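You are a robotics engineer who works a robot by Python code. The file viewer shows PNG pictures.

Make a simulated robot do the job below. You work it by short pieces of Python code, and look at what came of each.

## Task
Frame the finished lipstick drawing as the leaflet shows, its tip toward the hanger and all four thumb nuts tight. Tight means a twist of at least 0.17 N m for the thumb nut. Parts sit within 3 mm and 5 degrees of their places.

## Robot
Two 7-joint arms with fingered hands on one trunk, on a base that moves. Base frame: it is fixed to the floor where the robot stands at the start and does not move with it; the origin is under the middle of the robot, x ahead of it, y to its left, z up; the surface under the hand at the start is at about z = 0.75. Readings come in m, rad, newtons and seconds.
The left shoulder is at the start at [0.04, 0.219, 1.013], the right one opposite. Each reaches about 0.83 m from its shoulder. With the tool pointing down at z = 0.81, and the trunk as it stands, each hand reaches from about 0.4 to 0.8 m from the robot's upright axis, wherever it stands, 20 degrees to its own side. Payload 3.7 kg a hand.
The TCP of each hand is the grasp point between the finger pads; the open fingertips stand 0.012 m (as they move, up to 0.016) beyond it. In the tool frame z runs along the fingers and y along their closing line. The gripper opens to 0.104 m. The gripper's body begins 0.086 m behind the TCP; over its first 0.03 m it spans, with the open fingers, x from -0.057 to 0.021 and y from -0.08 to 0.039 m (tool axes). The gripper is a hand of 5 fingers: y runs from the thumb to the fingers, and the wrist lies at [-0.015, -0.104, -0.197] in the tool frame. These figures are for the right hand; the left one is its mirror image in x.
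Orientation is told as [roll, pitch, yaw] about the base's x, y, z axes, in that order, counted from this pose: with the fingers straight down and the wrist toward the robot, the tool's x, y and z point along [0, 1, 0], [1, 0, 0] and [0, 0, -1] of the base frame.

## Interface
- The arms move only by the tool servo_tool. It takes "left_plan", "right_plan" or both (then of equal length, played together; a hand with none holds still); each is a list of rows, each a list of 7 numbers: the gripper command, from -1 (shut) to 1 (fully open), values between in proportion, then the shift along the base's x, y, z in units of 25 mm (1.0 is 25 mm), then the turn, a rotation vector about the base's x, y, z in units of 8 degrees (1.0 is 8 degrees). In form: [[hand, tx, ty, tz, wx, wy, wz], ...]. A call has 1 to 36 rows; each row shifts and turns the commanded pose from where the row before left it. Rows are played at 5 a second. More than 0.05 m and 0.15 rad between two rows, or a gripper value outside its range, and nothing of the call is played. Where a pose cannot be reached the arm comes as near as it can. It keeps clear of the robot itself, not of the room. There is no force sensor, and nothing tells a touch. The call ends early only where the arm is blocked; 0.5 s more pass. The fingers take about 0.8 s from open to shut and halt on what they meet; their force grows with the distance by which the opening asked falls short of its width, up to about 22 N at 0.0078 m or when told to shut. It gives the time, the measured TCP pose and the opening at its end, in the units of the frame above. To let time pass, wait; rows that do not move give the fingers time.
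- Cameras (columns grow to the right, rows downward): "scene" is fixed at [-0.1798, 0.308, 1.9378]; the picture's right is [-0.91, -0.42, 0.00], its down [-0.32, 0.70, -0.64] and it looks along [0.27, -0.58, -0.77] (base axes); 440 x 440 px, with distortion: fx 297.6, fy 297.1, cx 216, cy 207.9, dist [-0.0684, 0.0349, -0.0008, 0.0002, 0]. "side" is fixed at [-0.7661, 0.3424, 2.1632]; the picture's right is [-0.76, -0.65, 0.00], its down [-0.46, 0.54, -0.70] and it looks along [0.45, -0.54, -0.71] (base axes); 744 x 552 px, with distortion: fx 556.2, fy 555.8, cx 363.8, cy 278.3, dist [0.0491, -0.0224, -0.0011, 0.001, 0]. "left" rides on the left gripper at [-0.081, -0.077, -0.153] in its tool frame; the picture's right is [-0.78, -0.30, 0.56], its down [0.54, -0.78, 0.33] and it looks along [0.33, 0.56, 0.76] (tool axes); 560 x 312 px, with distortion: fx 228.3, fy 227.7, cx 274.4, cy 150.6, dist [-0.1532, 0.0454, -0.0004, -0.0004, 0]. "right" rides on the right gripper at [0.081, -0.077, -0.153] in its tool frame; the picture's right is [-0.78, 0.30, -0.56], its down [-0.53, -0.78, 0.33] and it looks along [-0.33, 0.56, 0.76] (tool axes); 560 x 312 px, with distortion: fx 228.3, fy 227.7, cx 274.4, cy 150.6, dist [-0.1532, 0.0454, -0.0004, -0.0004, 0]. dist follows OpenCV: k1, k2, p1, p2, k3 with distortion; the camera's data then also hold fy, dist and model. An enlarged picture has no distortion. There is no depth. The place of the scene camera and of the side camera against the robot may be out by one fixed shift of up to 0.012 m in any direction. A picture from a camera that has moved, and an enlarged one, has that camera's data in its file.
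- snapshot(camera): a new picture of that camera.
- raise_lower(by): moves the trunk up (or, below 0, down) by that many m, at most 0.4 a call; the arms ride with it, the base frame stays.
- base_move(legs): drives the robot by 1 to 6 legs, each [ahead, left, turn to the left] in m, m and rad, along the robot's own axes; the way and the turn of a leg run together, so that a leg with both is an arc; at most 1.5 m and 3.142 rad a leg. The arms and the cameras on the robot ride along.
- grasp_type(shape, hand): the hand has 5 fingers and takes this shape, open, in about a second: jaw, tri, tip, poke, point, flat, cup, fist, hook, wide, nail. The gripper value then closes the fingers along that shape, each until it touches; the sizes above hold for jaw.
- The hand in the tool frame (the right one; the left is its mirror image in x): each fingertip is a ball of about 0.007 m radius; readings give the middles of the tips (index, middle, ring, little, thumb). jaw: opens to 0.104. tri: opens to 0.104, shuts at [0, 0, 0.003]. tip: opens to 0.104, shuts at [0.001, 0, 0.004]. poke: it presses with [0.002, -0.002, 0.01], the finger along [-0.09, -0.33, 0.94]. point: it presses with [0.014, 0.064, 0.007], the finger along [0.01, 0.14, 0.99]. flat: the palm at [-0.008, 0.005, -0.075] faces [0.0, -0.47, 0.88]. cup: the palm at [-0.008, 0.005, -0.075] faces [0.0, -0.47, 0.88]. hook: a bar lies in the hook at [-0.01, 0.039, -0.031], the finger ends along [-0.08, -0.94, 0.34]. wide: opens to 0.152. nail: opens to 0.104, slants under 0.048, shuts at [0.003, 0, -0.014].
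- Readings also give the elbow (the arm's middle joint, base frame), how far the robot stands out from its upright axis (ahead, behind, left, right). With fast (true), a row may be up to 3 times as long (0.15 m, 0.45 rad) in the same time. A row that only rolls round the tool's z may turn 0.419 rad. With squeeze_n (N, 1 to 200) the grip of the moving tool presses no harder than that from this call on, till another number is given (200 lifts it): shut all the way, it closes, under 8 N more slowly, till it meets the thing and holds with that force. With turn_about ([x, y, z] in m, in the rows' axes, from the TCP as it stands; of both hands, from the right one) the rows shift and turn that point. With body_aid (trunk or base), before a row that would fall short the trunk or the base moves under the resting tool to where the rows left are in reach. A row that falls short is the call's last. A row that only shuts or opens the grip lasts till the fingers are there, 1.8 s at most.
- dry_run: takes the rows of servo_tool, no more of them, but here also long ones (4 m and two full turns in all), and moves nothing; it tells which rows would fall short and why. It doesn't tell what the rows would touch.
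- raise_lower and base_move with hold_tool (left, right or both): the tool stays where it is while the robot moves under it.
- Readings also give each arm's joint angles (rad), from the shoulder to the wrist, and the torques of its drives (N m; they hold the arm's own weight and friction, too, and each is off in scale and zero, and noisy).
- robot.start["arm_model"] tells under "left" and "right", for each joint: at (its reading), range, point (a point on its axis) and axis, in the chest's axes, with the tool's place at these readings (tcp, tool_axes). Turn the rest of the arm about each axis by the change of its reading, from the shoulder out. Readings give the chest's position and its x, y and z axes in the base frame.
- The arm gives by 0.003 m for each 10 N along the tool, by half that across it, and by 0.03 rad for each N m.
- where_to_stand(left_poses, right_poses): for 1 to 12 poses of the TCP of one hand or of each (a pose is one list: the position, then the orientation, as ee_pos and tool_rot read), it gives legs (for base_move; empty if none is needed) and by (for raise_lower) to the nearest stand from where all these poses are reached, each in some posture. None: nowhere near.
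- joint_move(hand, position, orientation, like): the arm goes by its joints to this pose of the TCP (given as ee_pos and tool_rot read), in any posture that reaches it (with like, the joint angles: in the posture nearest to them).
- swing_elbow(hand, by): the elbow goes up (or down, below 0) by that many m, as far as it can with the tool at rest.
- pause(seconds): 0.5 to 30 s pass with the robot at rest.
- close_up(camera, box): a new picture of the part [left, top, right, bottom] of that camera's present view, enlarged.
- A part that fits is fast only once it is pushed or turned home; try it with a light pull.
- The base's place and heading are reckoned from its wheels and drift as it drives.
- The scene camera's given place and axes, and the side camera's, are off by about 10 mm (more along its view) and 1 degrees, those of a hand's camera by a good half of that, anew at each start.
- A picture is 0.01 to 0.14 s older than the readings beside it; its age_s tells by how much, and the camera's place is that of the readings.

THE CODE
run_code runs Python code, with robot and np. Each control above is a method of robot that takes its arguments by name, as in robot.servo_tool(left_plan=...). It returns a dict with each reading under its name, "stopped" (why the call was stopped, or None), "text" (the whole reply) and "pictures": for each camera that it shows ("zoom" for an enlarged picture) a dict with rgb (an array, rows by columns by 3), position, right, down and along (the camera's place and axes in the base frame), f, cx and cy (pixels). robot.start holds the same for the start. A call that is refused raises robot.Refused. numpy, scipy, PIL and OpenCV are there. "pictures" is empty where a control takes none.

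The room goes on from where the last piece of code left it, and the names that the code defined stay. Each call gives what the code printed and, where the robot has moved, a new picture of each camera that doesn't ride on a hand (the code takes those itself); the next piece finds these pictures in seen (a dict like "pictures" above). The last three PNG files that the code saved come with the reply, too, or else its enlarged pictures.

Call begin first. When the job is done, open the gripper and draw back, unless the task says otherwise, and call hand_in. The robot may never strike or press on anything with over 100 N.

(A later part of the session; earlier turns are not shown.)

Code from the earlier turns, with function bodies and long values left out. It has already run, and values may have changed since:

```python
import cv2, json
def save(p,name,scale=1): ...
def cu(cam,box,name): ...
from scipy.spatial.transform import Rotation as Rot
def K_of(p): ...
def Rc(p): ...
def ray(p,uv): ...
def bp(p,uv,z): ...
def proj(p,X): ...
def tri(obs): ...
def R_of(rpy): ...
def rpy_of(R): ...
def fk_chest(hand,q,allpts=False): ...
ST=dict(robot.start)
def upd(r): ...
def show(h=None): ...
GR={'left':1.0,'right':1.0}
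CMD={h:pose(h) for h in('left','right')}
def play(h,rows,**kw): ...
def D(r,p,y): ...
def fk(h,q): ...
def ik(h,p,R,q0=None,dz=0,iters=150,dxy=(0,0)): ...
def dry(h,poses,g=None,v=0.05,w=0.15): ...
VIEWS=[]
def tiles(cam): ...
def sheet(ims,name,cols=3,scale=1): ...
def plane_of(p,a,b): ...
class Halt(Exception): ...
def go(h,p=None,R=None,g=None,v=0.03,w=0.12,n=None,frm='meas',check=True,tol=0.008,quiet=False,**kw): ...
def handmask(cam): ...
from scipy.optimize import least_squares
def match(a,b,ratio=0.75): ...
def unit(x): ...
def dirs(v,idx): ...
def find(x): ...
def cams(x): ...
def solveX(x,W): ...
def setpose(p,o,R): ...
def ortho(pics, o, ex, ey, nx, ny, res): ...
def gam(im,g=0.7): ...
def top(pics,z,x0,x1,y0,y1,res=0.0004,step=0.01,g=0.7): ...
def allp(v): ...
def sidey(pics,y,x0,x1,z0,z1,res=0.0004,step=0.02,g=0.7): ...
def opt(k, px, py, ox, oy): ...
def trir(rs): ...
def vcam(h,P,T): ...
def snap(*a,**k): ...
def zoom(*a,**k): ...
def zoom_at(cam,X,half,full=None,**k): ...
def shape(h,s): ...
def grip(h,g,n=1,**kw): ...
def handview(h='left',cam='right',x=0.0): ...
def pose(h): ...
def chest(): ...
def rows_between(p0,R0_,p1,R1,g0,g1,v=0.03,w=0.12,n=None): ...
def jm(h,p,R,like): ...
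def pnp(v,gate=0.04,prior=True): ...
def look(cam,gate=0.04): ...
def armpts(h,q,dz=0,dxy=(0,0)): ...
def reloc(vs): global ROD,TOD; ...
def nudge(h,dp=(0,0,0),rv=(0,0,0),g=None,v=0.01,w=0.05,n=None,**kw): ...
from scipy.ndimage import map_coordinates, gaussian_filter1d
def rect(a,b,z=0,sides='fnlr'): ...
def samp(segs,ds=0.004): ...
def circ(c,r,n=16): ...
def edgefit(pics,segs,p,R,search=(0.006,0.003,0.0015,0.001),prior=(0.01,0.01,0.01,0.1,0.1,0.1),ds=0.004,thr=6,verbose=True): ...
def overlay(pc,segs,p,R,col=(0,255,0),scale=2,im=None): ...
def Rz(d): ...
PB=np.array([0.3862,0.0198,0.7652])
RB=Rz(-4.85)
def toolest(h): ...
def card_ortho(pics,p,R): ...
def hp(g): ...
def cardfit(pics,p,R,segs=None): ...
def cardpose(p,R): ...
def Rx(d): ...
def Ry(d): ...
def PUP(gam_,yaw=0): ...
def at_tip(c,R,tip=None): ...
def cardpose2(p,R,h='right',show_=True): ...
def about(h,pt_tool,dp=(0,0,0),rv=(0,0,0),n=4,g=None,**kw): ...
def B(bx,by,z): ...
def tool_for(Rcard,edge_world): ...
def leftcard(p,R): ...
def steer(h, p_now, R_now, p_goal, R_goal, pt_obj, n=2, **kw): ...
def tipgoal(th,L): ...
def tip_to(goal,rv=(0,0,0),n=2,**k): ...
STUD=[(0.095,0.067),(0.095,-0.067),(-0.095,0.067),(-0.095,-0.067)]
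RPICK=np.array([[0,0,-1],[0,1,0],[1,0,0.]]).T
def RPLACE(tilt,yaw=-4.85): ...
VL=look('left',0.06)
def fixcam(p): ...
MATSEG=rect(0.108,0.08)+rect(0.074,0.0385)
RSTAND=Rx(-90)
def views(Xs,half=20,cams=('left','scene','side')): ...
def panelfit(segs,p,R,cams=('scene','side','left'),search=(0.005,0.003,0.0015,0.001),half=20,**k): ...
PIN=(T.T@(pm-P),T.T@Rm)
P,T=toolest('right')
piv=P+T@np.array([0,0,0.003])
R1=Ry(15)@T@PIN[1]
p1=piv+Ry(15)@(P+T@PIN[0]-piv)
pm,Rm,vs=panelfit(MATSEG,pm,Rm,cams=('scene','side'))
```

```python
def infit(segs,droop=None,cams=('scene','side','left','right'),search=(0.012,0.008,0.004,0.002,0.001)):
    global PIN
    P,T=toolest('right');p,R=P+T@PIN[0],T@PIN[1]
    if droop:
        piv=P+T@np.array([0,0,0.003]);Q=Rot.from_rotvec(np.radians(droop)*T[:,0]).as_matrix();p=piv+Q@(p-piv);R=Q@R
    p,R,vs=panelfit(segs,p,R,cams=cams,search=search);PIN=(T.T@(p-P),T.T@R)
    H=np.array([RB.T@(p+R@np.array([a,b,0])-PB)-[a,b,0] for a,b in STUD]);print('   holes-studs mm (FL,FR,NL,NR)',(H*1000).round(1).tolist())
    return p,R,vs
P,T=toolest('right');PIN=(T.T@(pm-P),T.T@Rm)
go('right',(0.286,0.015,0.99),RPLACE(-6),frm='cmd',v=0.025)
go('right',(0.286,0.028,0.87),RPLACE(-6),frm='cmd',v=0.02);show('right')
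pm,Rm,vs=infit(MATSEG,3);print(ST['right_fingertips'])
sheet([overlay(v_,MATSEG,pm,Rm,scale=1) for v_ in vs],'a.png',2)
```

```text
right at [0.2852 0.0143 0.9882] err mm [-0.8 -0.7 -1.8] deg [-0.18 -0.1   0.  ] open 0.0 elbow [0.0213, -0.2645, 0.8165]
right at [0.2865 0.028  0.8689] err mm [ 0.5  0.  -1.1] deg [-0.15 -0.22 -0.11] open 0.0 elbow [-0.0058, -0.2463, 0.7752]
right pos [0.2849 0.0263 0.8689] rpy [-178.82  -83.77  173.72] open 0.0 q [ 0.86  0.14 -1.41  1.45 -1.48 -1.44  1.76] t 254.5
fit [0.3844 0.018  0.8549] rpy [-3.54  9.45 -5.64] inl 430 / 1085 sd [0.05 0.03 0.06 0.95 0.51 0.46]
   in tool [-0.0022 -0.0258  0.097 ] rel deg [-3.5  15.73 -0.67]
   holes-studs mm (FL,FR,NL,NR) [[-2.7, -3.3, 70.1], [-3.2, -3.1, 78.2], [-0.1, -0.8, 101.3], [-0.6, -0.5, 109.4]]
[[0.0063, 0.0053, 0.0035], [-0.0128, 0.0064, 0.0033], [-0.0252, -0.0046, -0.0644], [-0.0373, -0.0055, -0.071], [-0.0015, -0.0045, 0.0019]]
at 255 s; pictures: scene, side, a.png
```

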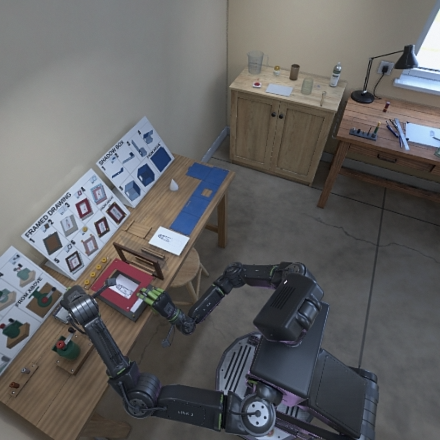

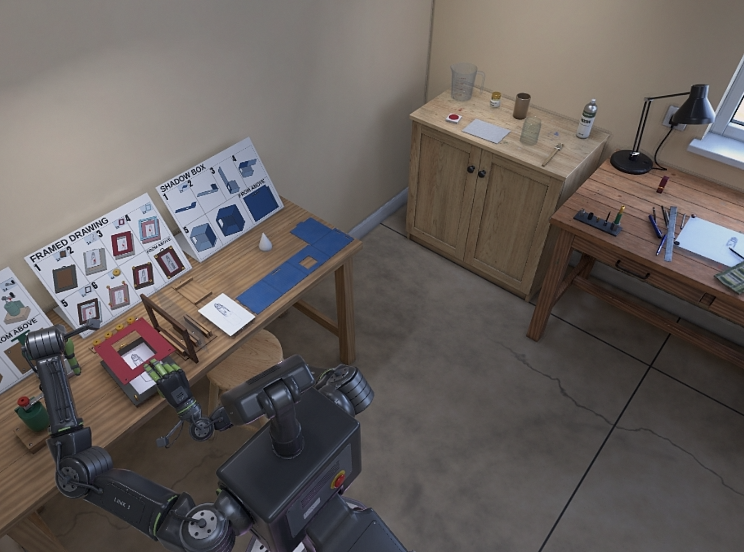

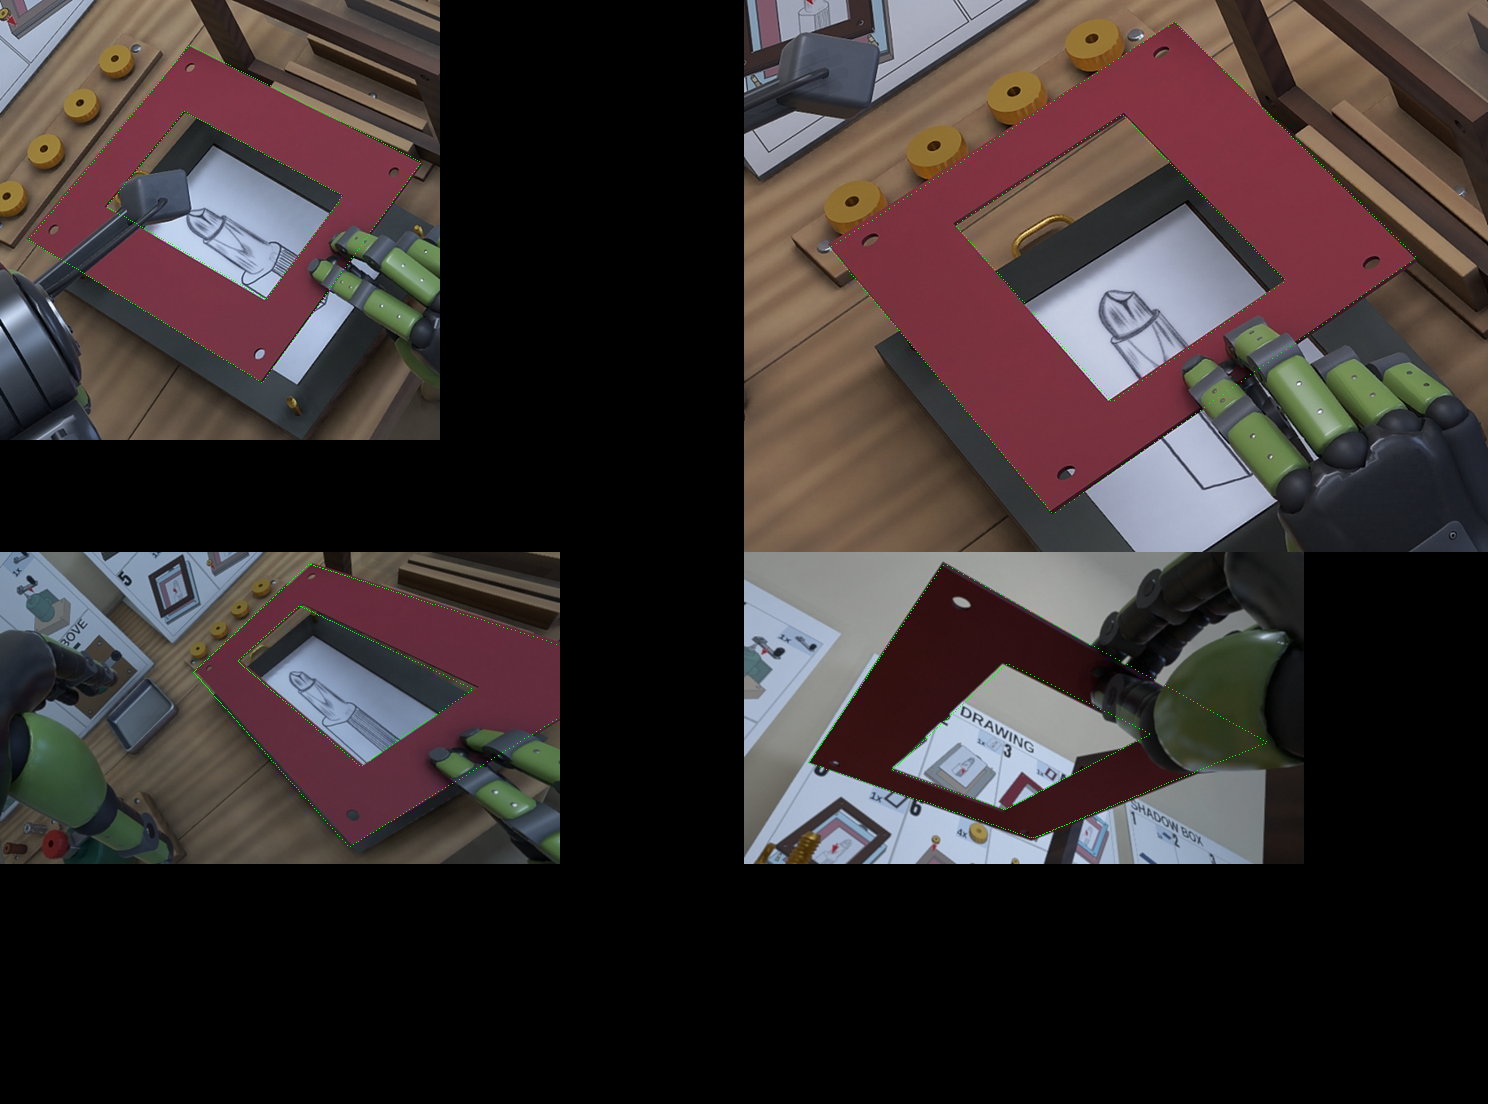

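```python
def panel_model(t,win=None,holes=True,ds=0.004):
    X=[];Tn=[];N=[]
    def add(segs,sign,c,ds):
        x,tn=samp(segs,ds);n=np.c_[tn[:,1],-tn[:,0],0*tn[:,0]];n*=np.sign(((x-c)*n).sum(1,keepdims=True))*sign
        X.append(x);Tn.append(tn);N.append(n)
    add(rect(0.108,0.08),1,np.zeros(3),ds)
    if win: add(rect(*win),-1,np.zeros(3),ds)
    if holes:
        for a,b in STUD: add(circ((a,b,0),0.0035,12),-1,np.array([a,b,0]),1)
    return dict(X=np.vstack(X),T=np.vstack(Tn),N=np.vstack(N),t=t)
def sil(M,pc,p,R):
    c=R.T@(pc['position']-p);side=((c-M['X'])*M['N']).sum(1)>0;zs=np.sign(c[2])*M['t']/2
    X=M['X'].copy();X[:,2]=np.where(side,-zs,zs);return X
def pfit(pics,M,p,R,search=(0.006,0.003,0.0015,0.001),prior=(0.01,0.01,0.01,0.1,0.1,0.1),thr=4,verbose=True):
    p0,R0_=np.array(p,float),R.copy();x=np.zeros(6);prior=np.array(prior,float)
    def tf(x): return p0+x[:3],Rot.from_rotvec(x[3:]).as_matrix()@R0_
    ims=[np.asarray(pc['rgb']).astype(np.float32) for pc in pics]
    for s in search:
        pp,RR=tf(x);obs=[]
        for pc,im in zip(pics,ims):
            Xo=sil(M,pc,pp,RR);Xw=Xo@RR.T+pp;Tw=M['T']@RR.T
            H,Wd=im.shape[:2];dep=(Xw-pc['position'])@Rc(pc)[:,2]
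            uv=proj(pc,Xw);tn=unit(proj(pc,Xw+0.001*Tw)-uv);nn=np.c_[-tn[:,1],tn[:,0]];I=[];Ms=[]
            for k in range(len(Xo)):
                if dep[k]<0.02: continue
                r=max(2.5,s*pc['f']/dep[k]);m=r+4
                if not(m*abs(nn[k,0])+3<uv[k,0]<Wd-1-m*abs(nn[k,0])-3 and m*abs(nn[k,1])+3<uv[k,1]<H-1-m*abs(nn[k,1])-3): continue
                ss=np.arange(-r-2,r+2.01,0.5);pts=uv[k]+ss[:,None,None]*nn[k]+np.array([-2,-1,0,1,2])[None,:,None]*tn[k]
                pr=np.stack([map_coordinates(im[...,c],[pts[...,1],pts[...,0]],order=1,mode='nearest').mean(1) for c in range(3)],1)
                g=np.linalg.norm(gaussian_filter1d(pr,1.5,axis=0,order=1,mode='nearest'),axis=1)*2
                gw=g*np.exp(-0.5*(ss/(1.0*r))**2);j=np.argmax(gw[3:-3])+3
                while 3<j<len(g)-4 and max(g[j-1],g[j+1])>g[j]: j+=1 if g[j+1]>g[j-1] else -1
                if g[j]<thr or j<=3 or j>=len(g)-4: continue
                d=0.5*(g[j-1]-g[j+1])/(g[j-1]-2*g[j]+g[j+1]-1e-9);I.append(k);Ms.append(uv[k]+(ss[j]+0.5*d)*nn[k])
            if I: obs.append((pc,Xo[I],np.array(Ms),nn[I],dep[I]/pc['f']))
        def res(x,split=False):
            pp,RR=tf(x);L=[((proj(pc,Xo@RR.T+pp)-Ms)*nn).sum(1)*sc for pc,Xo,Ms,nn,sc in obs]
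            return L if split else np.concatenate(L)
        for c in (s/2,s/4,max(s/8,0.0004)):
            w=1/(1+(res(x)/c)**2);sol=least_squares(lambda x:np.r_[res(x)*w/0.0003,x/prior],x);x=sol.x
    pp,RR=tf(x)
    if verbose: print('fit board-frame',RB.T@(pp-PB),'rpy',Rot.from_matrix(RB.T@RR).as_euler('xyz',degrees=True).round(2),[(o[0]['cam'][:2],int((np.abs(e)<0.0005).sum()),len(e)) for o,e in zip(obs,res(x,True))])
    return pp,RR
def pover(pc,M,p,R,scale=1,studs=True):
    im=cv2.resize(np.asarray(pc['rgb']).astype(np.uint8),None,fx=scale,fy=scale,interpolation=cv2.INTER_CUBIC)
    for u in (proj(pc,sil(M,pc,p,R)@R.T+p)+0.5)*scale-0.5:
        if np.abs(u).max()<1e4: cv2.circle(im,(int(round(u[0])),int(round(u[1]))),1 if scale>1 else 0,(0,255,0),-1)
    if studs:
        for u in (proj(pc,[B(a,b,0.790) for a,b in STUD])+0.5)*scale-0.5:
            if np.abs(u).max()<1e4: cv2.drawMarker(im,(int(round(u[0])),int(round(u[1]))),(0,255,255),cv2.MARKER_CROSS,7,1)
    return im
def pviews(p,R,cams=('scene','side','left')):
    C4=[p+R@np.array([a,b,0]) for a in(.108,-.108) for b in(.08,-.08)];out=[]
    for c in cams:
        f=snap(c)
        if c=='left':
            setpose(f,VL['full']['position'],Rc(VL['full']))
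            for ab in STUD:
                z=zoom_at(c,[p+R@np.array([ab[0]*0.85,ab[1]*0.8,0])],50,full=f);setpose(z,VL['full']['position'],Rc(VL['full']));out.append(z)
        else: out.append(zoom_at(c,C4,12 if c!='right' else 20,full=f))
    return out
def infit(M,droop=None,cams=('scene','side','left'),search=(0.006,0.003,0.0015,0.001),start=None,**k):
    global PIN
    P,T=toolest('right');p,R=(P+T@PIN[0],T@PIN[1]) if start is None else start
    if droop:
        piv=P+T@np.array([0,0,0.003]);Q=Rot.from_rotvec(np.radians(droop)*T[:,0]).as_matrix();p=piv+Q@(p-piv);R=Q@R
    vs=pviews(p,R,cams);p,R=pfit(vs,M,p,R,search=search,**k);PIN=(T.T@(p-P),T.T@R)
    H=np.array([RB.T@(p+R@np.array([a,b,-M['t']/2])-PB)-[a,b,0] for a,b in STUD])
    print('   holes-studs mm (FL,FR,NL,NR)',(H*1000).round(1).tolist(),' in tool',PIN[0],Rot.from_matrix(RSTAND.T@RPICK@PIN[1]).as_euler('xyz',degrees=True).round(1))
    return p,R,vs
MAT=panel_model(0.002,(0.074,0.0385))
pm,Rm,vs=infit(MAT)
sheet([pover(v_,MAT,pm,Rm) for v_ in vs[2:]],'a.png',2);sheet([pover(v_,MAT,pm,Rm) for v_ in vs[:2]],'b.png',2)
# stud tops
def studtop(pics,guess):
    obs=[]
    for pc in pics:
        uv=proj(pc,guess)[0];im=np.asarray(pc['rgb']).astype(np.float32);r=int(0.003*pc['f']/np.linalg.norm(guess-pc['position']))+1
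        u,w=int(round(uv[0])),int(round(uv[1]))
        if not(r<u<im.shape[1]-r-1 and r<w<im.shape[0]-r-1): continue
        g=cv2.GaussianBlur(im[...,0]+im[...,1],(0,0),r/3.)[w-r:w+r+1,u-r:u+r+1];a,b=np.unravel_index(g.argmax(),g.shape);obs.append((pc,(u-r+b,w-r+a)))
    return obs
for a,b in STUD:
    obs=studtop(sum([VIEWS[k]['tiles'] for k in(0,2,3,4,5,6,7,9,16,18)],[]),B(a,b,0.7895));X,e=tri(obs);obs=[o for o,ee in zip(obs,e) if ee<0.0009];X,e=tri(obs);print(RB.T@(X-PB),len(obs))
```

```text
fit board-frame [-0.0018 -0.002   0.0901] rpy [-2.76  9.47 -0.88] [('sc', 217, 340), ('si', 263, 338), ('le', 14, 23), ('le', 20, 31), ('le', 12, 27), ('le', 1, 10)]
   holes-studs mm (FL,FR,NL,NR) [[-2.7, -3.5, 70.3], [-3.7, -3.4, 76.6], [-0.1, -0.7, 101.5], [-1.1, -0.5, 107.9]]  in tool [-0.0023 -0.0255  0.0969] [-2.7 15.7 -0.8]
[0.0948 0.0668 0.0236] 5
[ 0.0938 -0.0677  0.02  ] 6
[-0.0951  0.0672  0.0248] 5
[-0.0951 -0.0668  0.0249] 4
at 255 s; pictures: a.png, b.png
```

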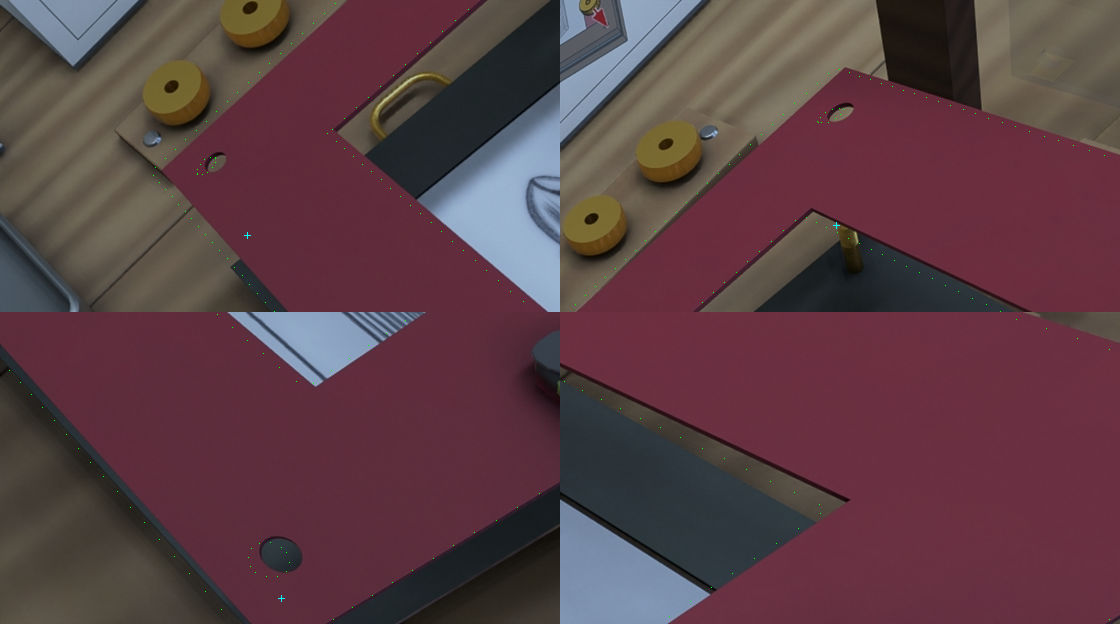

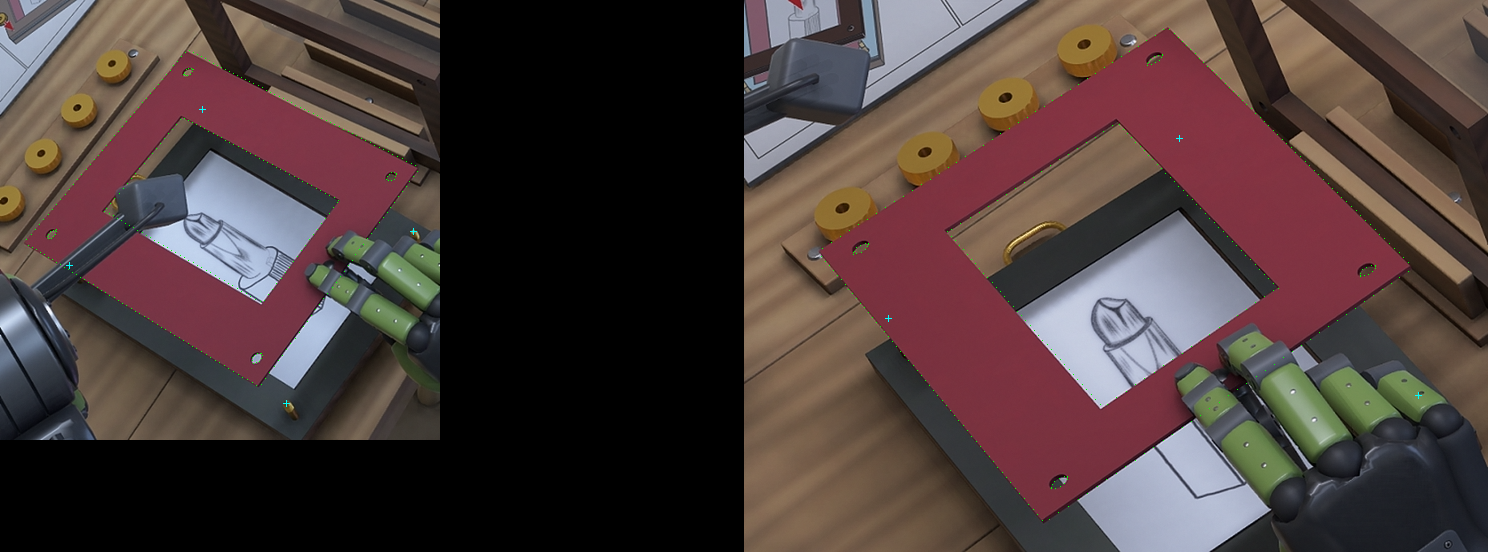

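```python
_pv=pviews
def pviews(p,R,cams=('scene','side','left')):
    global VL
    if 'left' in cams: VL=look('left')
    return _pv(p,R,cams)
pm,Rm,vs=infit(MAT)
sheet([pover(v_,MAT,pm,Rm) for v_ in vs[2:]],'a.png',2)
```

```text
pnp inl 238 / 281 corr [-0.4 -0.  -1.1  0.4 -1.2 -0.1] sd [0.24 0.33 0.45 0.37 0.98 0.56]
 tool by vision [0.3835 0.1626 0.98  ] [  0.1   -5.01 -14.96]  read [0.3837 0.1631 0.9806]
fit board-frame [-0.0015 -0.002   0.0898] rpy [-2.78  9.5  -0.89] [('sc', 218, 341), ('si', 255, 340), ('le', 74, 76), ('le', 63, 80), ('le', 36, 48), ('le', 9, 22)]
   holes-studs mm (FL,FR,NL,NR) [[-2.5, -3.6, 70.0], [-3.5, -3.5, 76.4], [0.2, -0.7, 101.3], [-0.8, -0.5, 107.7]]  in tool [-0.0023 -0.0258  0.0971] [-2.7 15.8 -0.8]
at 255 s; pictures: a.png
```

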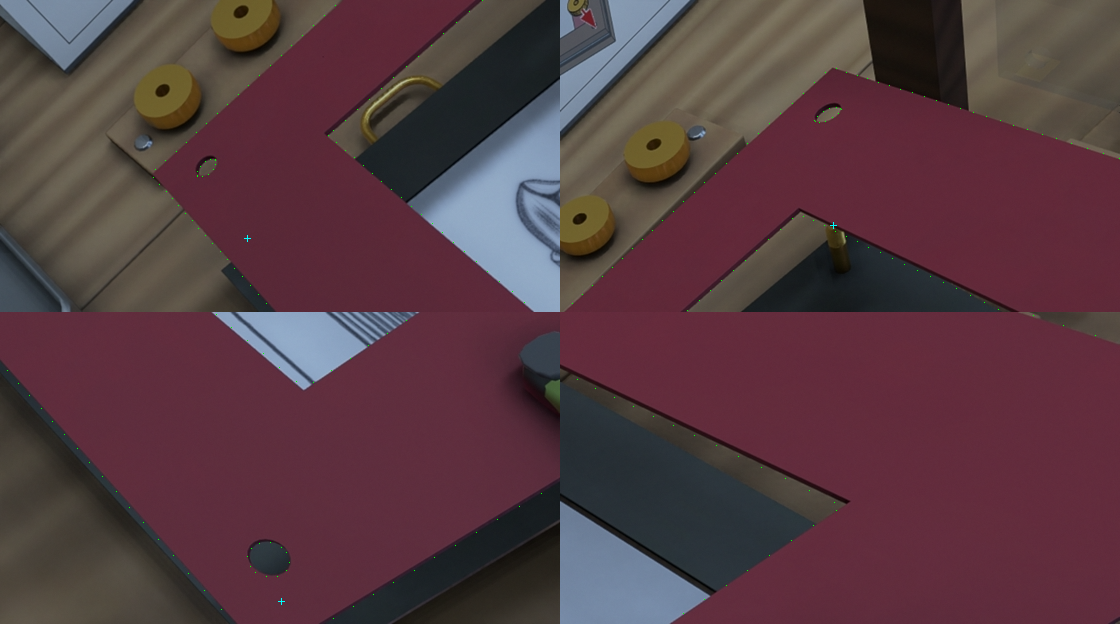

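```python
def FARM(M): return np.array([0.095,0,-M['t']/2])
pm,Rm=steer('right',pm,Rm,B(0.095,0,0.797),RB@Ry(9),FARM(MAT),n=6)
pm,Rm,vs=infit(MAT);print(ST['right_fingertips'])
sheet([pover(v_,MAT,pm,Rm) for v_ in vs[2:4]],'a.png',1,2)
```

```text
right at [0.2898 0.028  0.8258] err mm [ 1.1 -0.2 -1.2] deg [ 0.09  0.02 -0.06] open 0.0
pnp inl 230 / 270 corr [-0.5  0.1 -1.1  0.3 -1.3 -0.2] sd [0.22 0.25 0.31 0.29 0.71 0.43]
 tool by vision [0.3834 0.1627 0.9799] [  0.09  -5.01 -14.97]  read [0.3838 0.1631 0.9806]
fit board-frame [0.0023 0.0018 0.048 ] rpy [-3.82  8.3   0.4 ] [('sc', 227, 329), ('si', 286, 336), ('le', 79, 81), ('le', 77, 80), ('le', 35, 59), ('le', 33, 39)]
   holes-studs mm (FL,FR,NL,NR) [[0.1, 2.3, 28.8], [2.3, 2.6, 37.7], [2.1, 1.0, 56.3], [4.3, 1.3, 65.1]]  in tool [ 0.0005 -0.0239  0.0979] [-6.8 14.8 -0.5]
[[0.0084, 0.004, 0.0041], [-0.0073, 0.0055, 0.0035], [-0.0252, -0.0046, -0.0644], [-0.0373, -0.0055, -0.071], [-0.0008, -0.0052, 0.0022]]
at 256 s; pictures: scene, side, a.png
```

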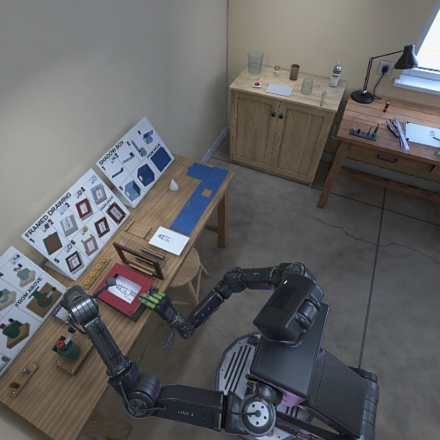

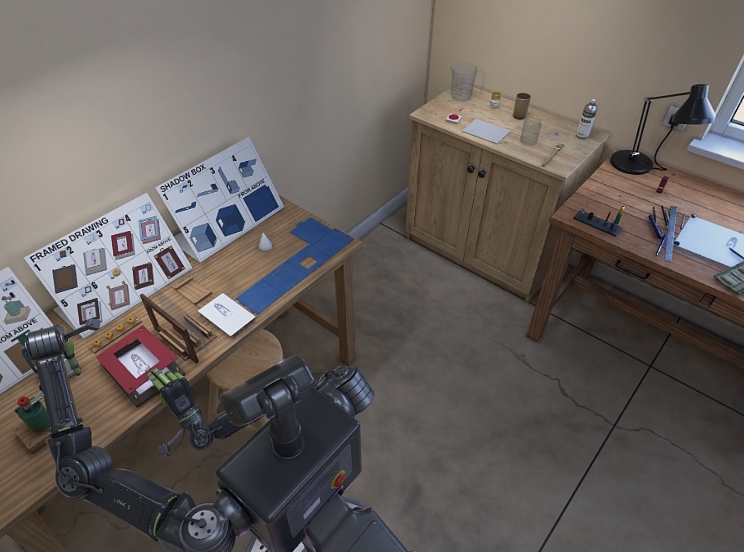

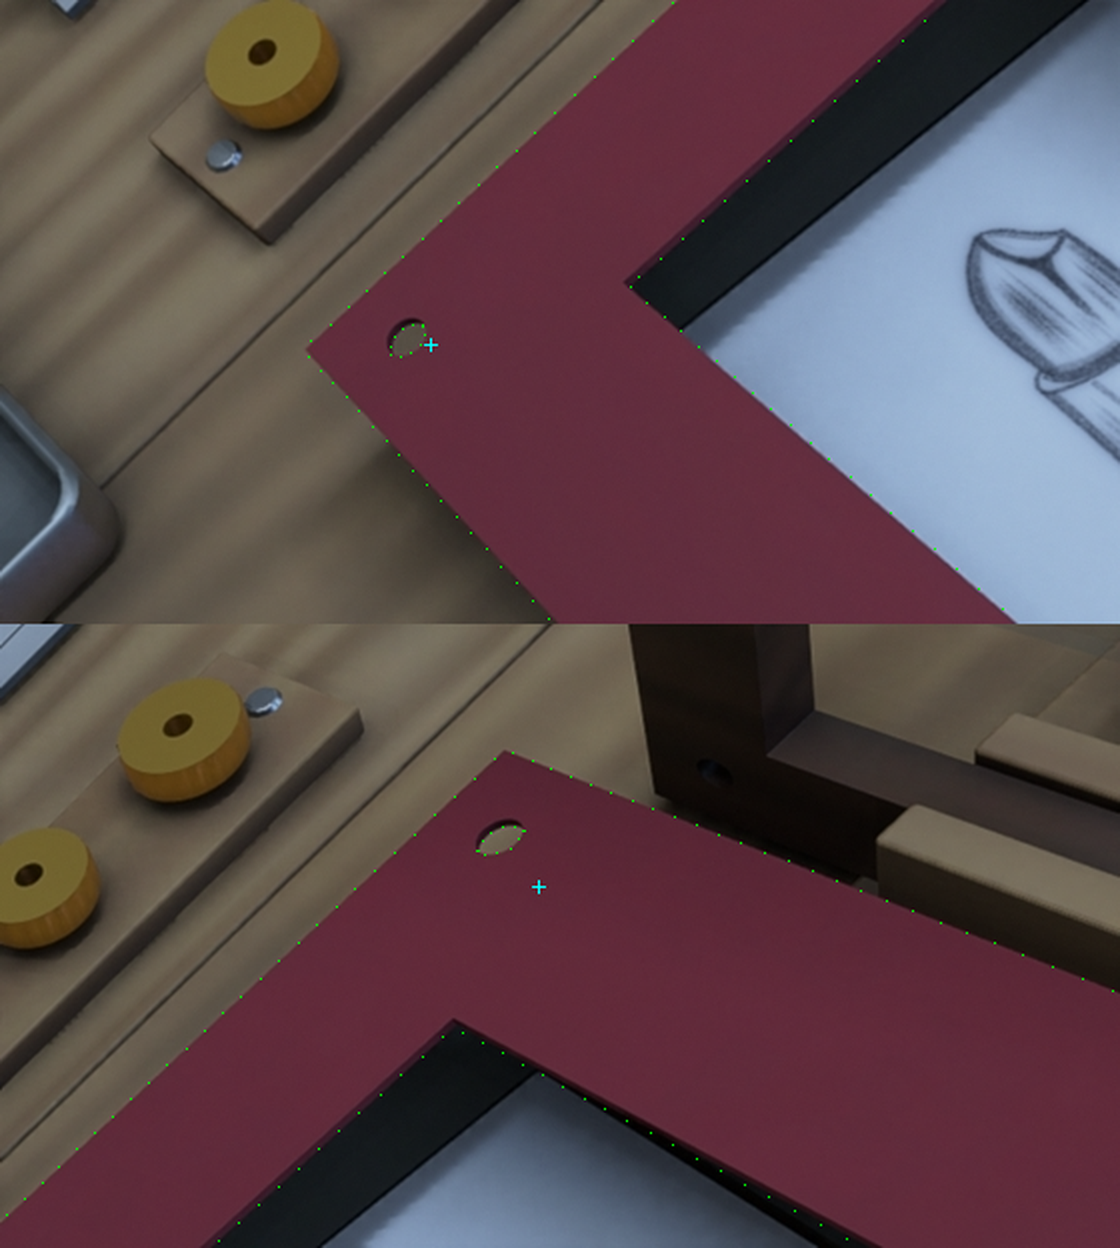

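```python
def seq(h,steps,g=None,**kw):
    # steps: list of (dp in board axes mm, rv deg in board axes, pivot world or None)
    p,R=CMD[h];rows=[];gg=GR[h] if g is None else g;off=toolest(h)[0]-p
    for dp,rv,piv in steps:
        Q=Rot.from_rotvec(RB@np.radians(rv)).as_matrix();c=p if piv is None else piv-off
        p1=c+Q@(p-c)+RB@np.array(dp)/1000;R1=Q@R;rows+=rows_between(p,R,p1,R1,gg,gg,n=1);p,R=p1,R1
    r=play(h,rows,**kw);CMD[h]=(p,R);GR[h]=gg;pm_,Rm_=pose(h)
    print(h,'at',pm_,'err',((pm_-p)*1000).round(1),'open',ST[h+'_opening'])
    if r.get('stopped'): CMD[h]=pose(h);raise Halt(r['stopped'])
Z3=(0,0,0);FL=B(0.095,0.067,0.79);FR=B(0.095,-0.067,0.79)
seq('right',[((-0.1,-2.3,-1),(0,0,-0.5),FL),(Z3,Z3,None),((0,0,-4),Z3,None),((0,0,-4),Z3,None)])
pm,Rm,vs=infit(MAT);print(ST['right_fingertips'])
sheet([pover(v_,MAT,pm,Rm) for v_ in vs[2:4]],'a.png',1,2)
```

```text
right at [0.2871 0.0289 0.8182] err [-0.9  1.2  0.2] open 0.0
pnp inl 227 / 272 corr [-0.5 -0.1 -1.   0.3 -1.4 -0.1] sd [0.2  0.22 0.28 0.26 0.65 0.38]
 tool by vision [0.3833 0.1626 0.9801] [  0.1   -5.02 -14.96]  read [0.3837 0.1631 0.9806]
fit board-frame [ 0.0011 -0.0009  0.0394] rpy [-5.12  8.12  0.25] [('sc', 201, 327), ('si', 276, 330), ('le', 79, 80), ('le', 78, 80), ('le', 42, 62), ('le', 33, 38)]
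   holes-studs mm (FL,FR,NL,NR) [[-1.2, -0.9, 19.0], [1.1, -0.3, 30.9], [0.7, -1.7, 45.9], [3.0, -1.2, 57.7]]  in tool [-0.0016 -0.0246  0.0986] [-7.9 14.5 -0. ]
[[0.0054, 0.0036, 0.0035], [-0.0089, 0.0065, 0.0042], [-0.0252, -0.0046, -0.0644], [-0.0373, -0.0055, -0.071], [-0.0033, -0.0054, 0.0027]]
at 258 s; pictures: scene, side, a.png
```

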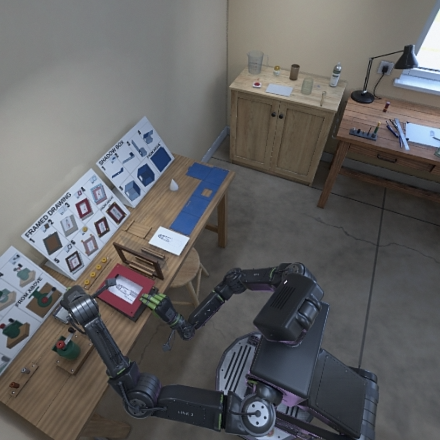

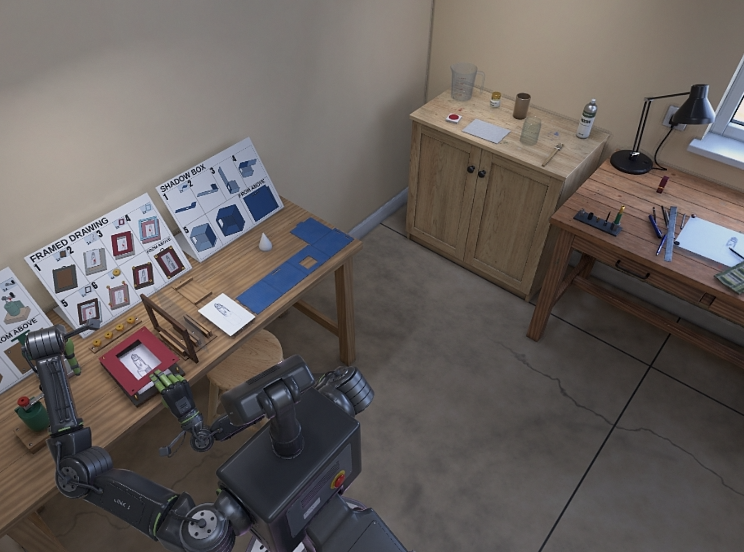

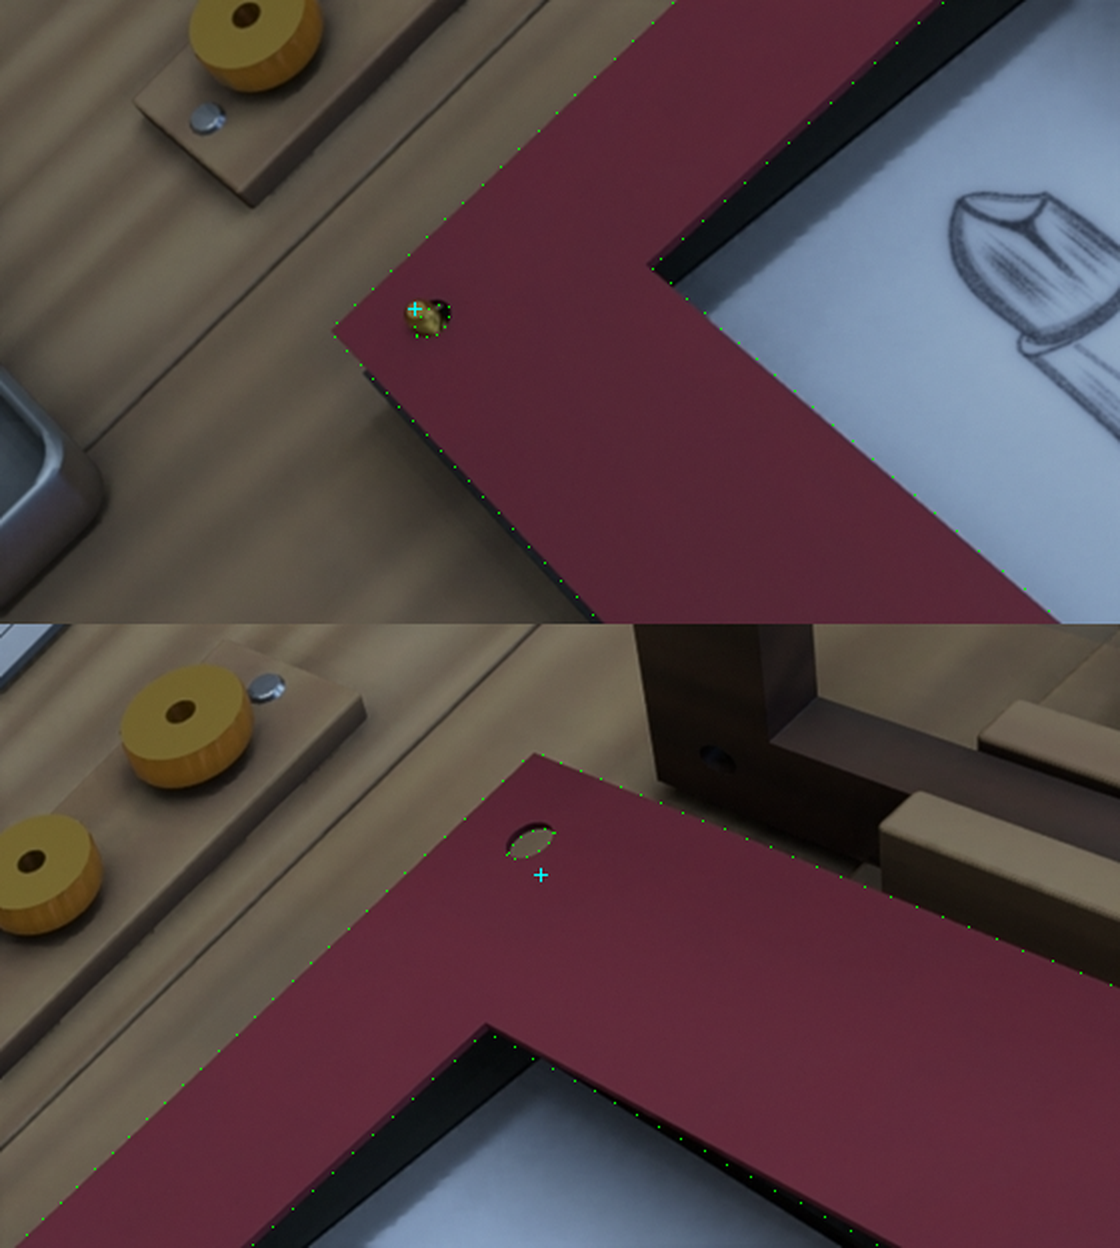

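```python
ax=RB.T@Rm[:,0]
seq('right',[((0.6,0.6,0),2.0*ax,FL),((0,0,0),2.0*ax,FL),((0,0,-4),Z3,None)])
pm,Rm,vs=infit(MAT);print(ST['right_fingertips'])
sheet([pover(v_,MAT,pm,Rm) for v_ in vs[2:4]],'a.png',1,2)
```

```text
right at [0.2886 0.0275 0.8098] err [ 0.6 -0.9  0.4] open 0.0
pnp inl 242 / 285 corr [-0.4 -0.  -0.9  0.3 -1.1 -0.3] sd [0.2  0.24 0.31 0.27 0.7  0.4 ]
 tool by vision [0.3834 0.1627 0.9801] [  0.09  -5.   -14.97]  read [0.3837 0.1632 0.9806]
fit board-frame [ 0.0013 -0.0011  0.0312] rpy [-0.87  8.18  0.13] [('sc', 206, 326), ('si', 262, 327), ('le', 79, 84), ('le', 73, 75), ('le', 60, 62), ('le', 41, 52)]
   holes-studs mm (FL,FR,NL,NR) [[-0.2, -1.0, 15.7], [0.5, -0.9, 17.7], [1.8, -1.4, 42.7], [2.4, -1.4, 44.7]]  in tool [-0.0011 -0.0251  0.0978] [-7.9 14.8 -0. ]
[[0.0054, 0.0036, 0.0035], [-0.0089, 0.0065, 0.0042], [-0.0252, -0.0046, -0.0644], [-0.0373, -0.0055, -0.071], [-0.0033, -0.0054, 0.0027]]
at 259 s; pictures: scene, side, a.png
```

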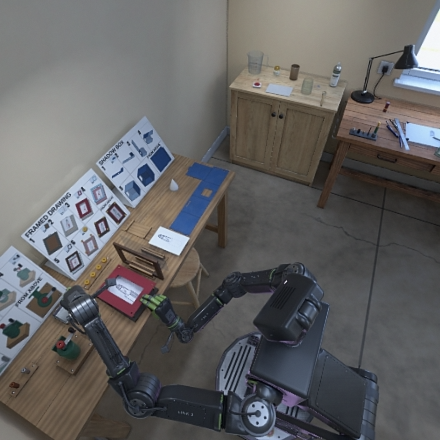

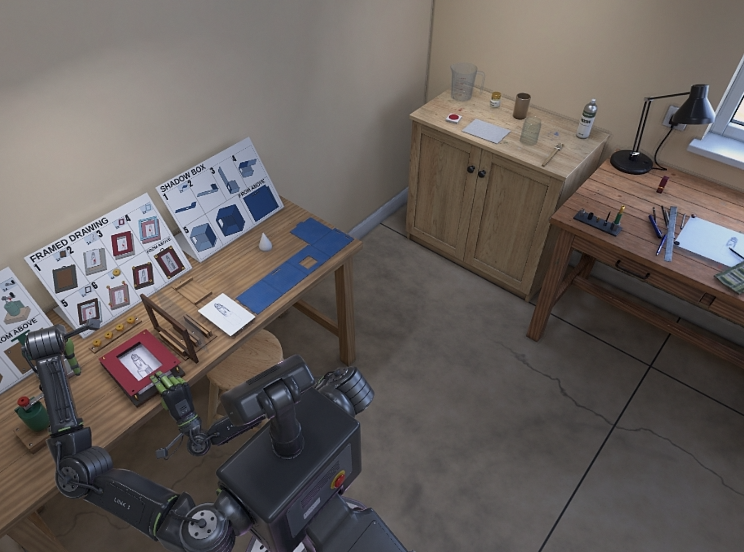

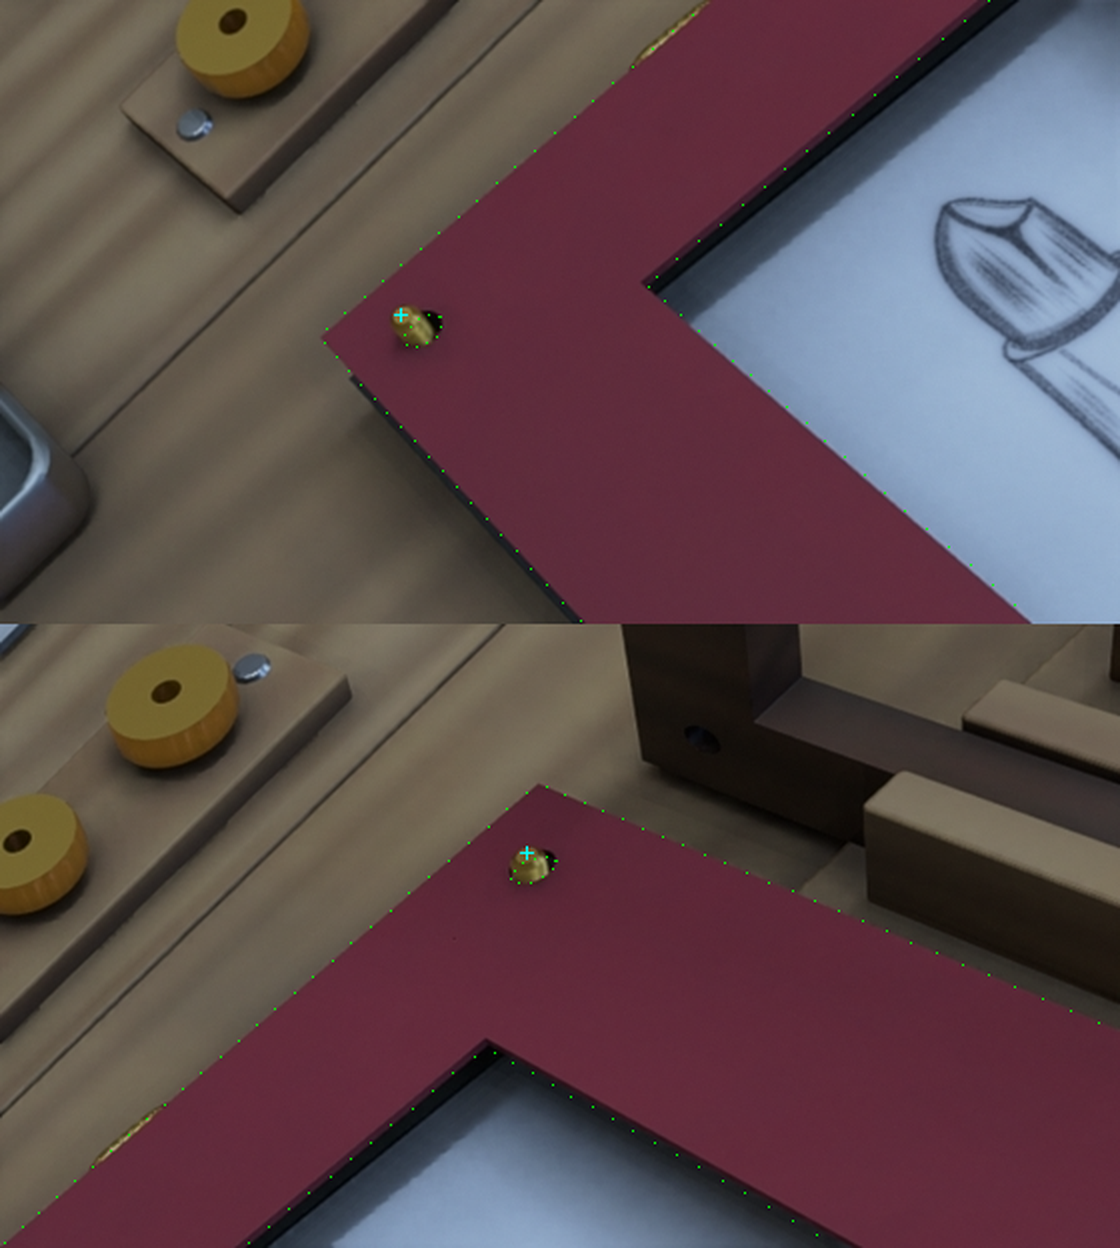

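```python
seq('right',[((-0.3,1.3,-5),Z3,None),((-0.3,0,-5),(0,1,0),None),((-0.3,0,-3),(0,2,0),None),((-0.2,0,-2),(0,2,0),None)])
pm,Rm,vs=infit(MAT,start=(B(0.0005,0,0.7652+0.016),RB@Ry(8)));print(ST['right_fingertips'])
sheet([pover(v_,MAT,pm,Rm) for v_ in vs[2:]],'a.png',2,1.5)
```

```text
right at [0.2877 0.0297 0.7943] err [ 0.7 -0.1 -0.1] open 0.0
pnp inl 243 / 287 corr [-0.7 -0.  -1.1  0.3 -1.6 -0. ] sd [0.19 0.19 0.23 0.22 0.55 0.32]
 tool by vision [0.3834 0.1626 0.9799] [  0.09  -5.02 -14.96]  read [0.3839 0.1631 0.9805]
fit board-frame [-0.0002 -0.0009  0.0175] rpy [5.16 7.33 0.02] [('sc', 134, 293), ('si', 163, 238), ('le', 41, 49), ('le', 24, 45), ('le', 59, 66), ('le', 24, 39)]
   holes-studs mm (FL,FR,NL,NR) [[-0.3, -1.1, 10.4], [-1.8, -0.6, -1.6], [1.2, -1.1, 34.6], [-0.3, -0.6, 22.7]]  in tool [-0.0007 -0.0144  0.1002] [-1.4  9.   0.5]
[[0.0056, 0.0057, 0.0038], [-0.0107, 0.0045, 0.0031], [-0.0252, -0.0046, -0.0644], [-0.0373, -0.0055, -0.071], [-0.0009, -0.0061, 0.0032]]
at 260 s; pictures: scene, side, a.png
```

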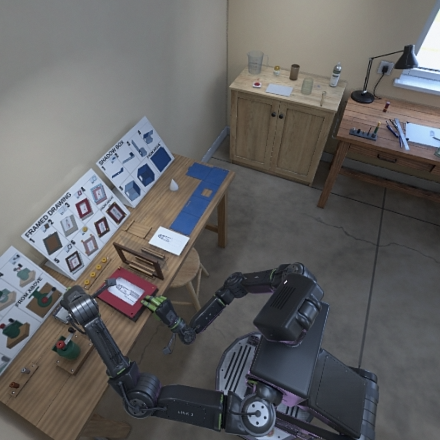

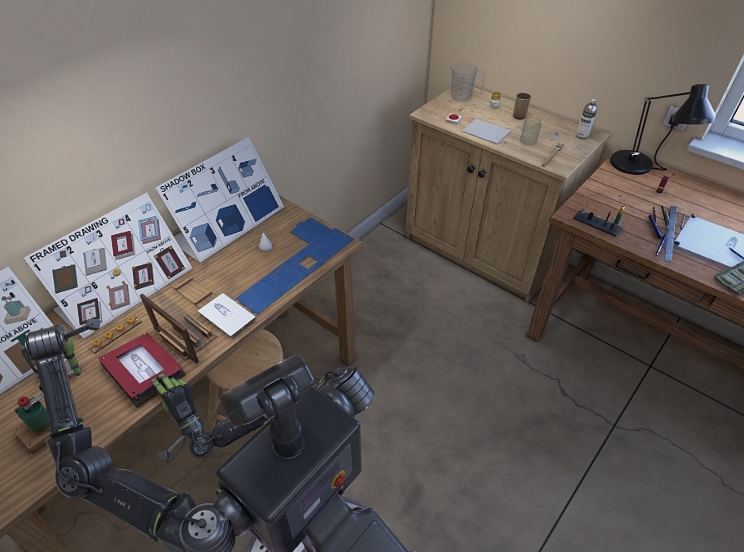

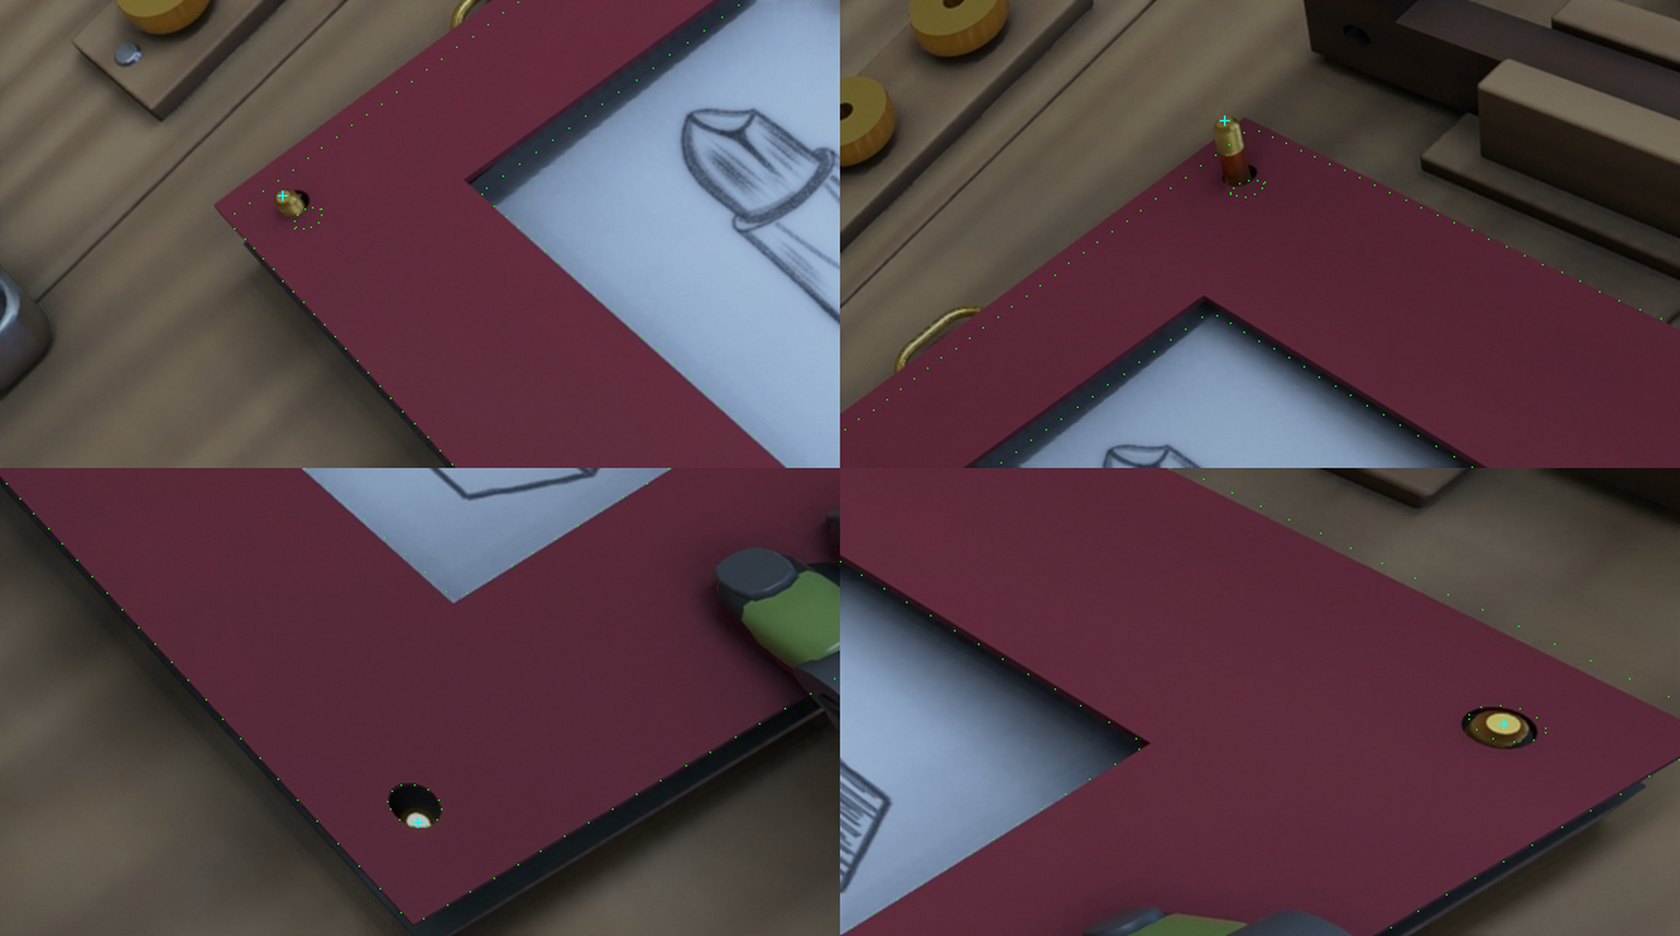

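```python
pm,Rm,vs=infit(MAT,start=(B(0.0,-0.001,0.7652+0.020),RB@Ry(5.5)@Rx(6.5)),search=(0.004,0.002,0.001,0.001));print(ST['right_fingertips'])
sheet([pover(v_,MAT,pm,Rm) for v_ in vs[2:]],'a.png',2,1.5)
```

```text
pnp inl 233 / 284 corr [-0.6  0.1 -1.1  0.2 -1.4 -0.2] sd [0.19 0.19 0.23 0.23 0.55 0.33]
 tool by vision [0.3835 0.1626 0.9799] [  0.08  -5.02 -14.97]  read [0.3839 0.1631 0.9805]
fit board-frame [ 0.0003 -0.0004  0.0196] rpy [6.34 5.37 0.06] [('sc', 201, 321), ('si', 269, 325), ('le', 49, 71), ('le', 58, 74), ('le', 58, 65), ('le', 46, 59)]
   holes-studs mm (FL,FR,NL,NR) [[0.4, -0.6, 17.1], [-0.9, 0.2, 2.3], [1.2, -0.8, 34.9], [-0.0, -0.0, 20.1]]  in tool [ 0.     -0.0124  0.1007] [-0.2  7.   0.7]
[[0.0056, 0.0057, 0.0038], [-0.0107, 0.0045, 0.0031], [-0.0252, -0.0046, -0.0644], [-0.0373, -0.0055, -0.071], [-0.0009, -0.0061, 0.0032]]
at 260 s; pictures: a.png
```

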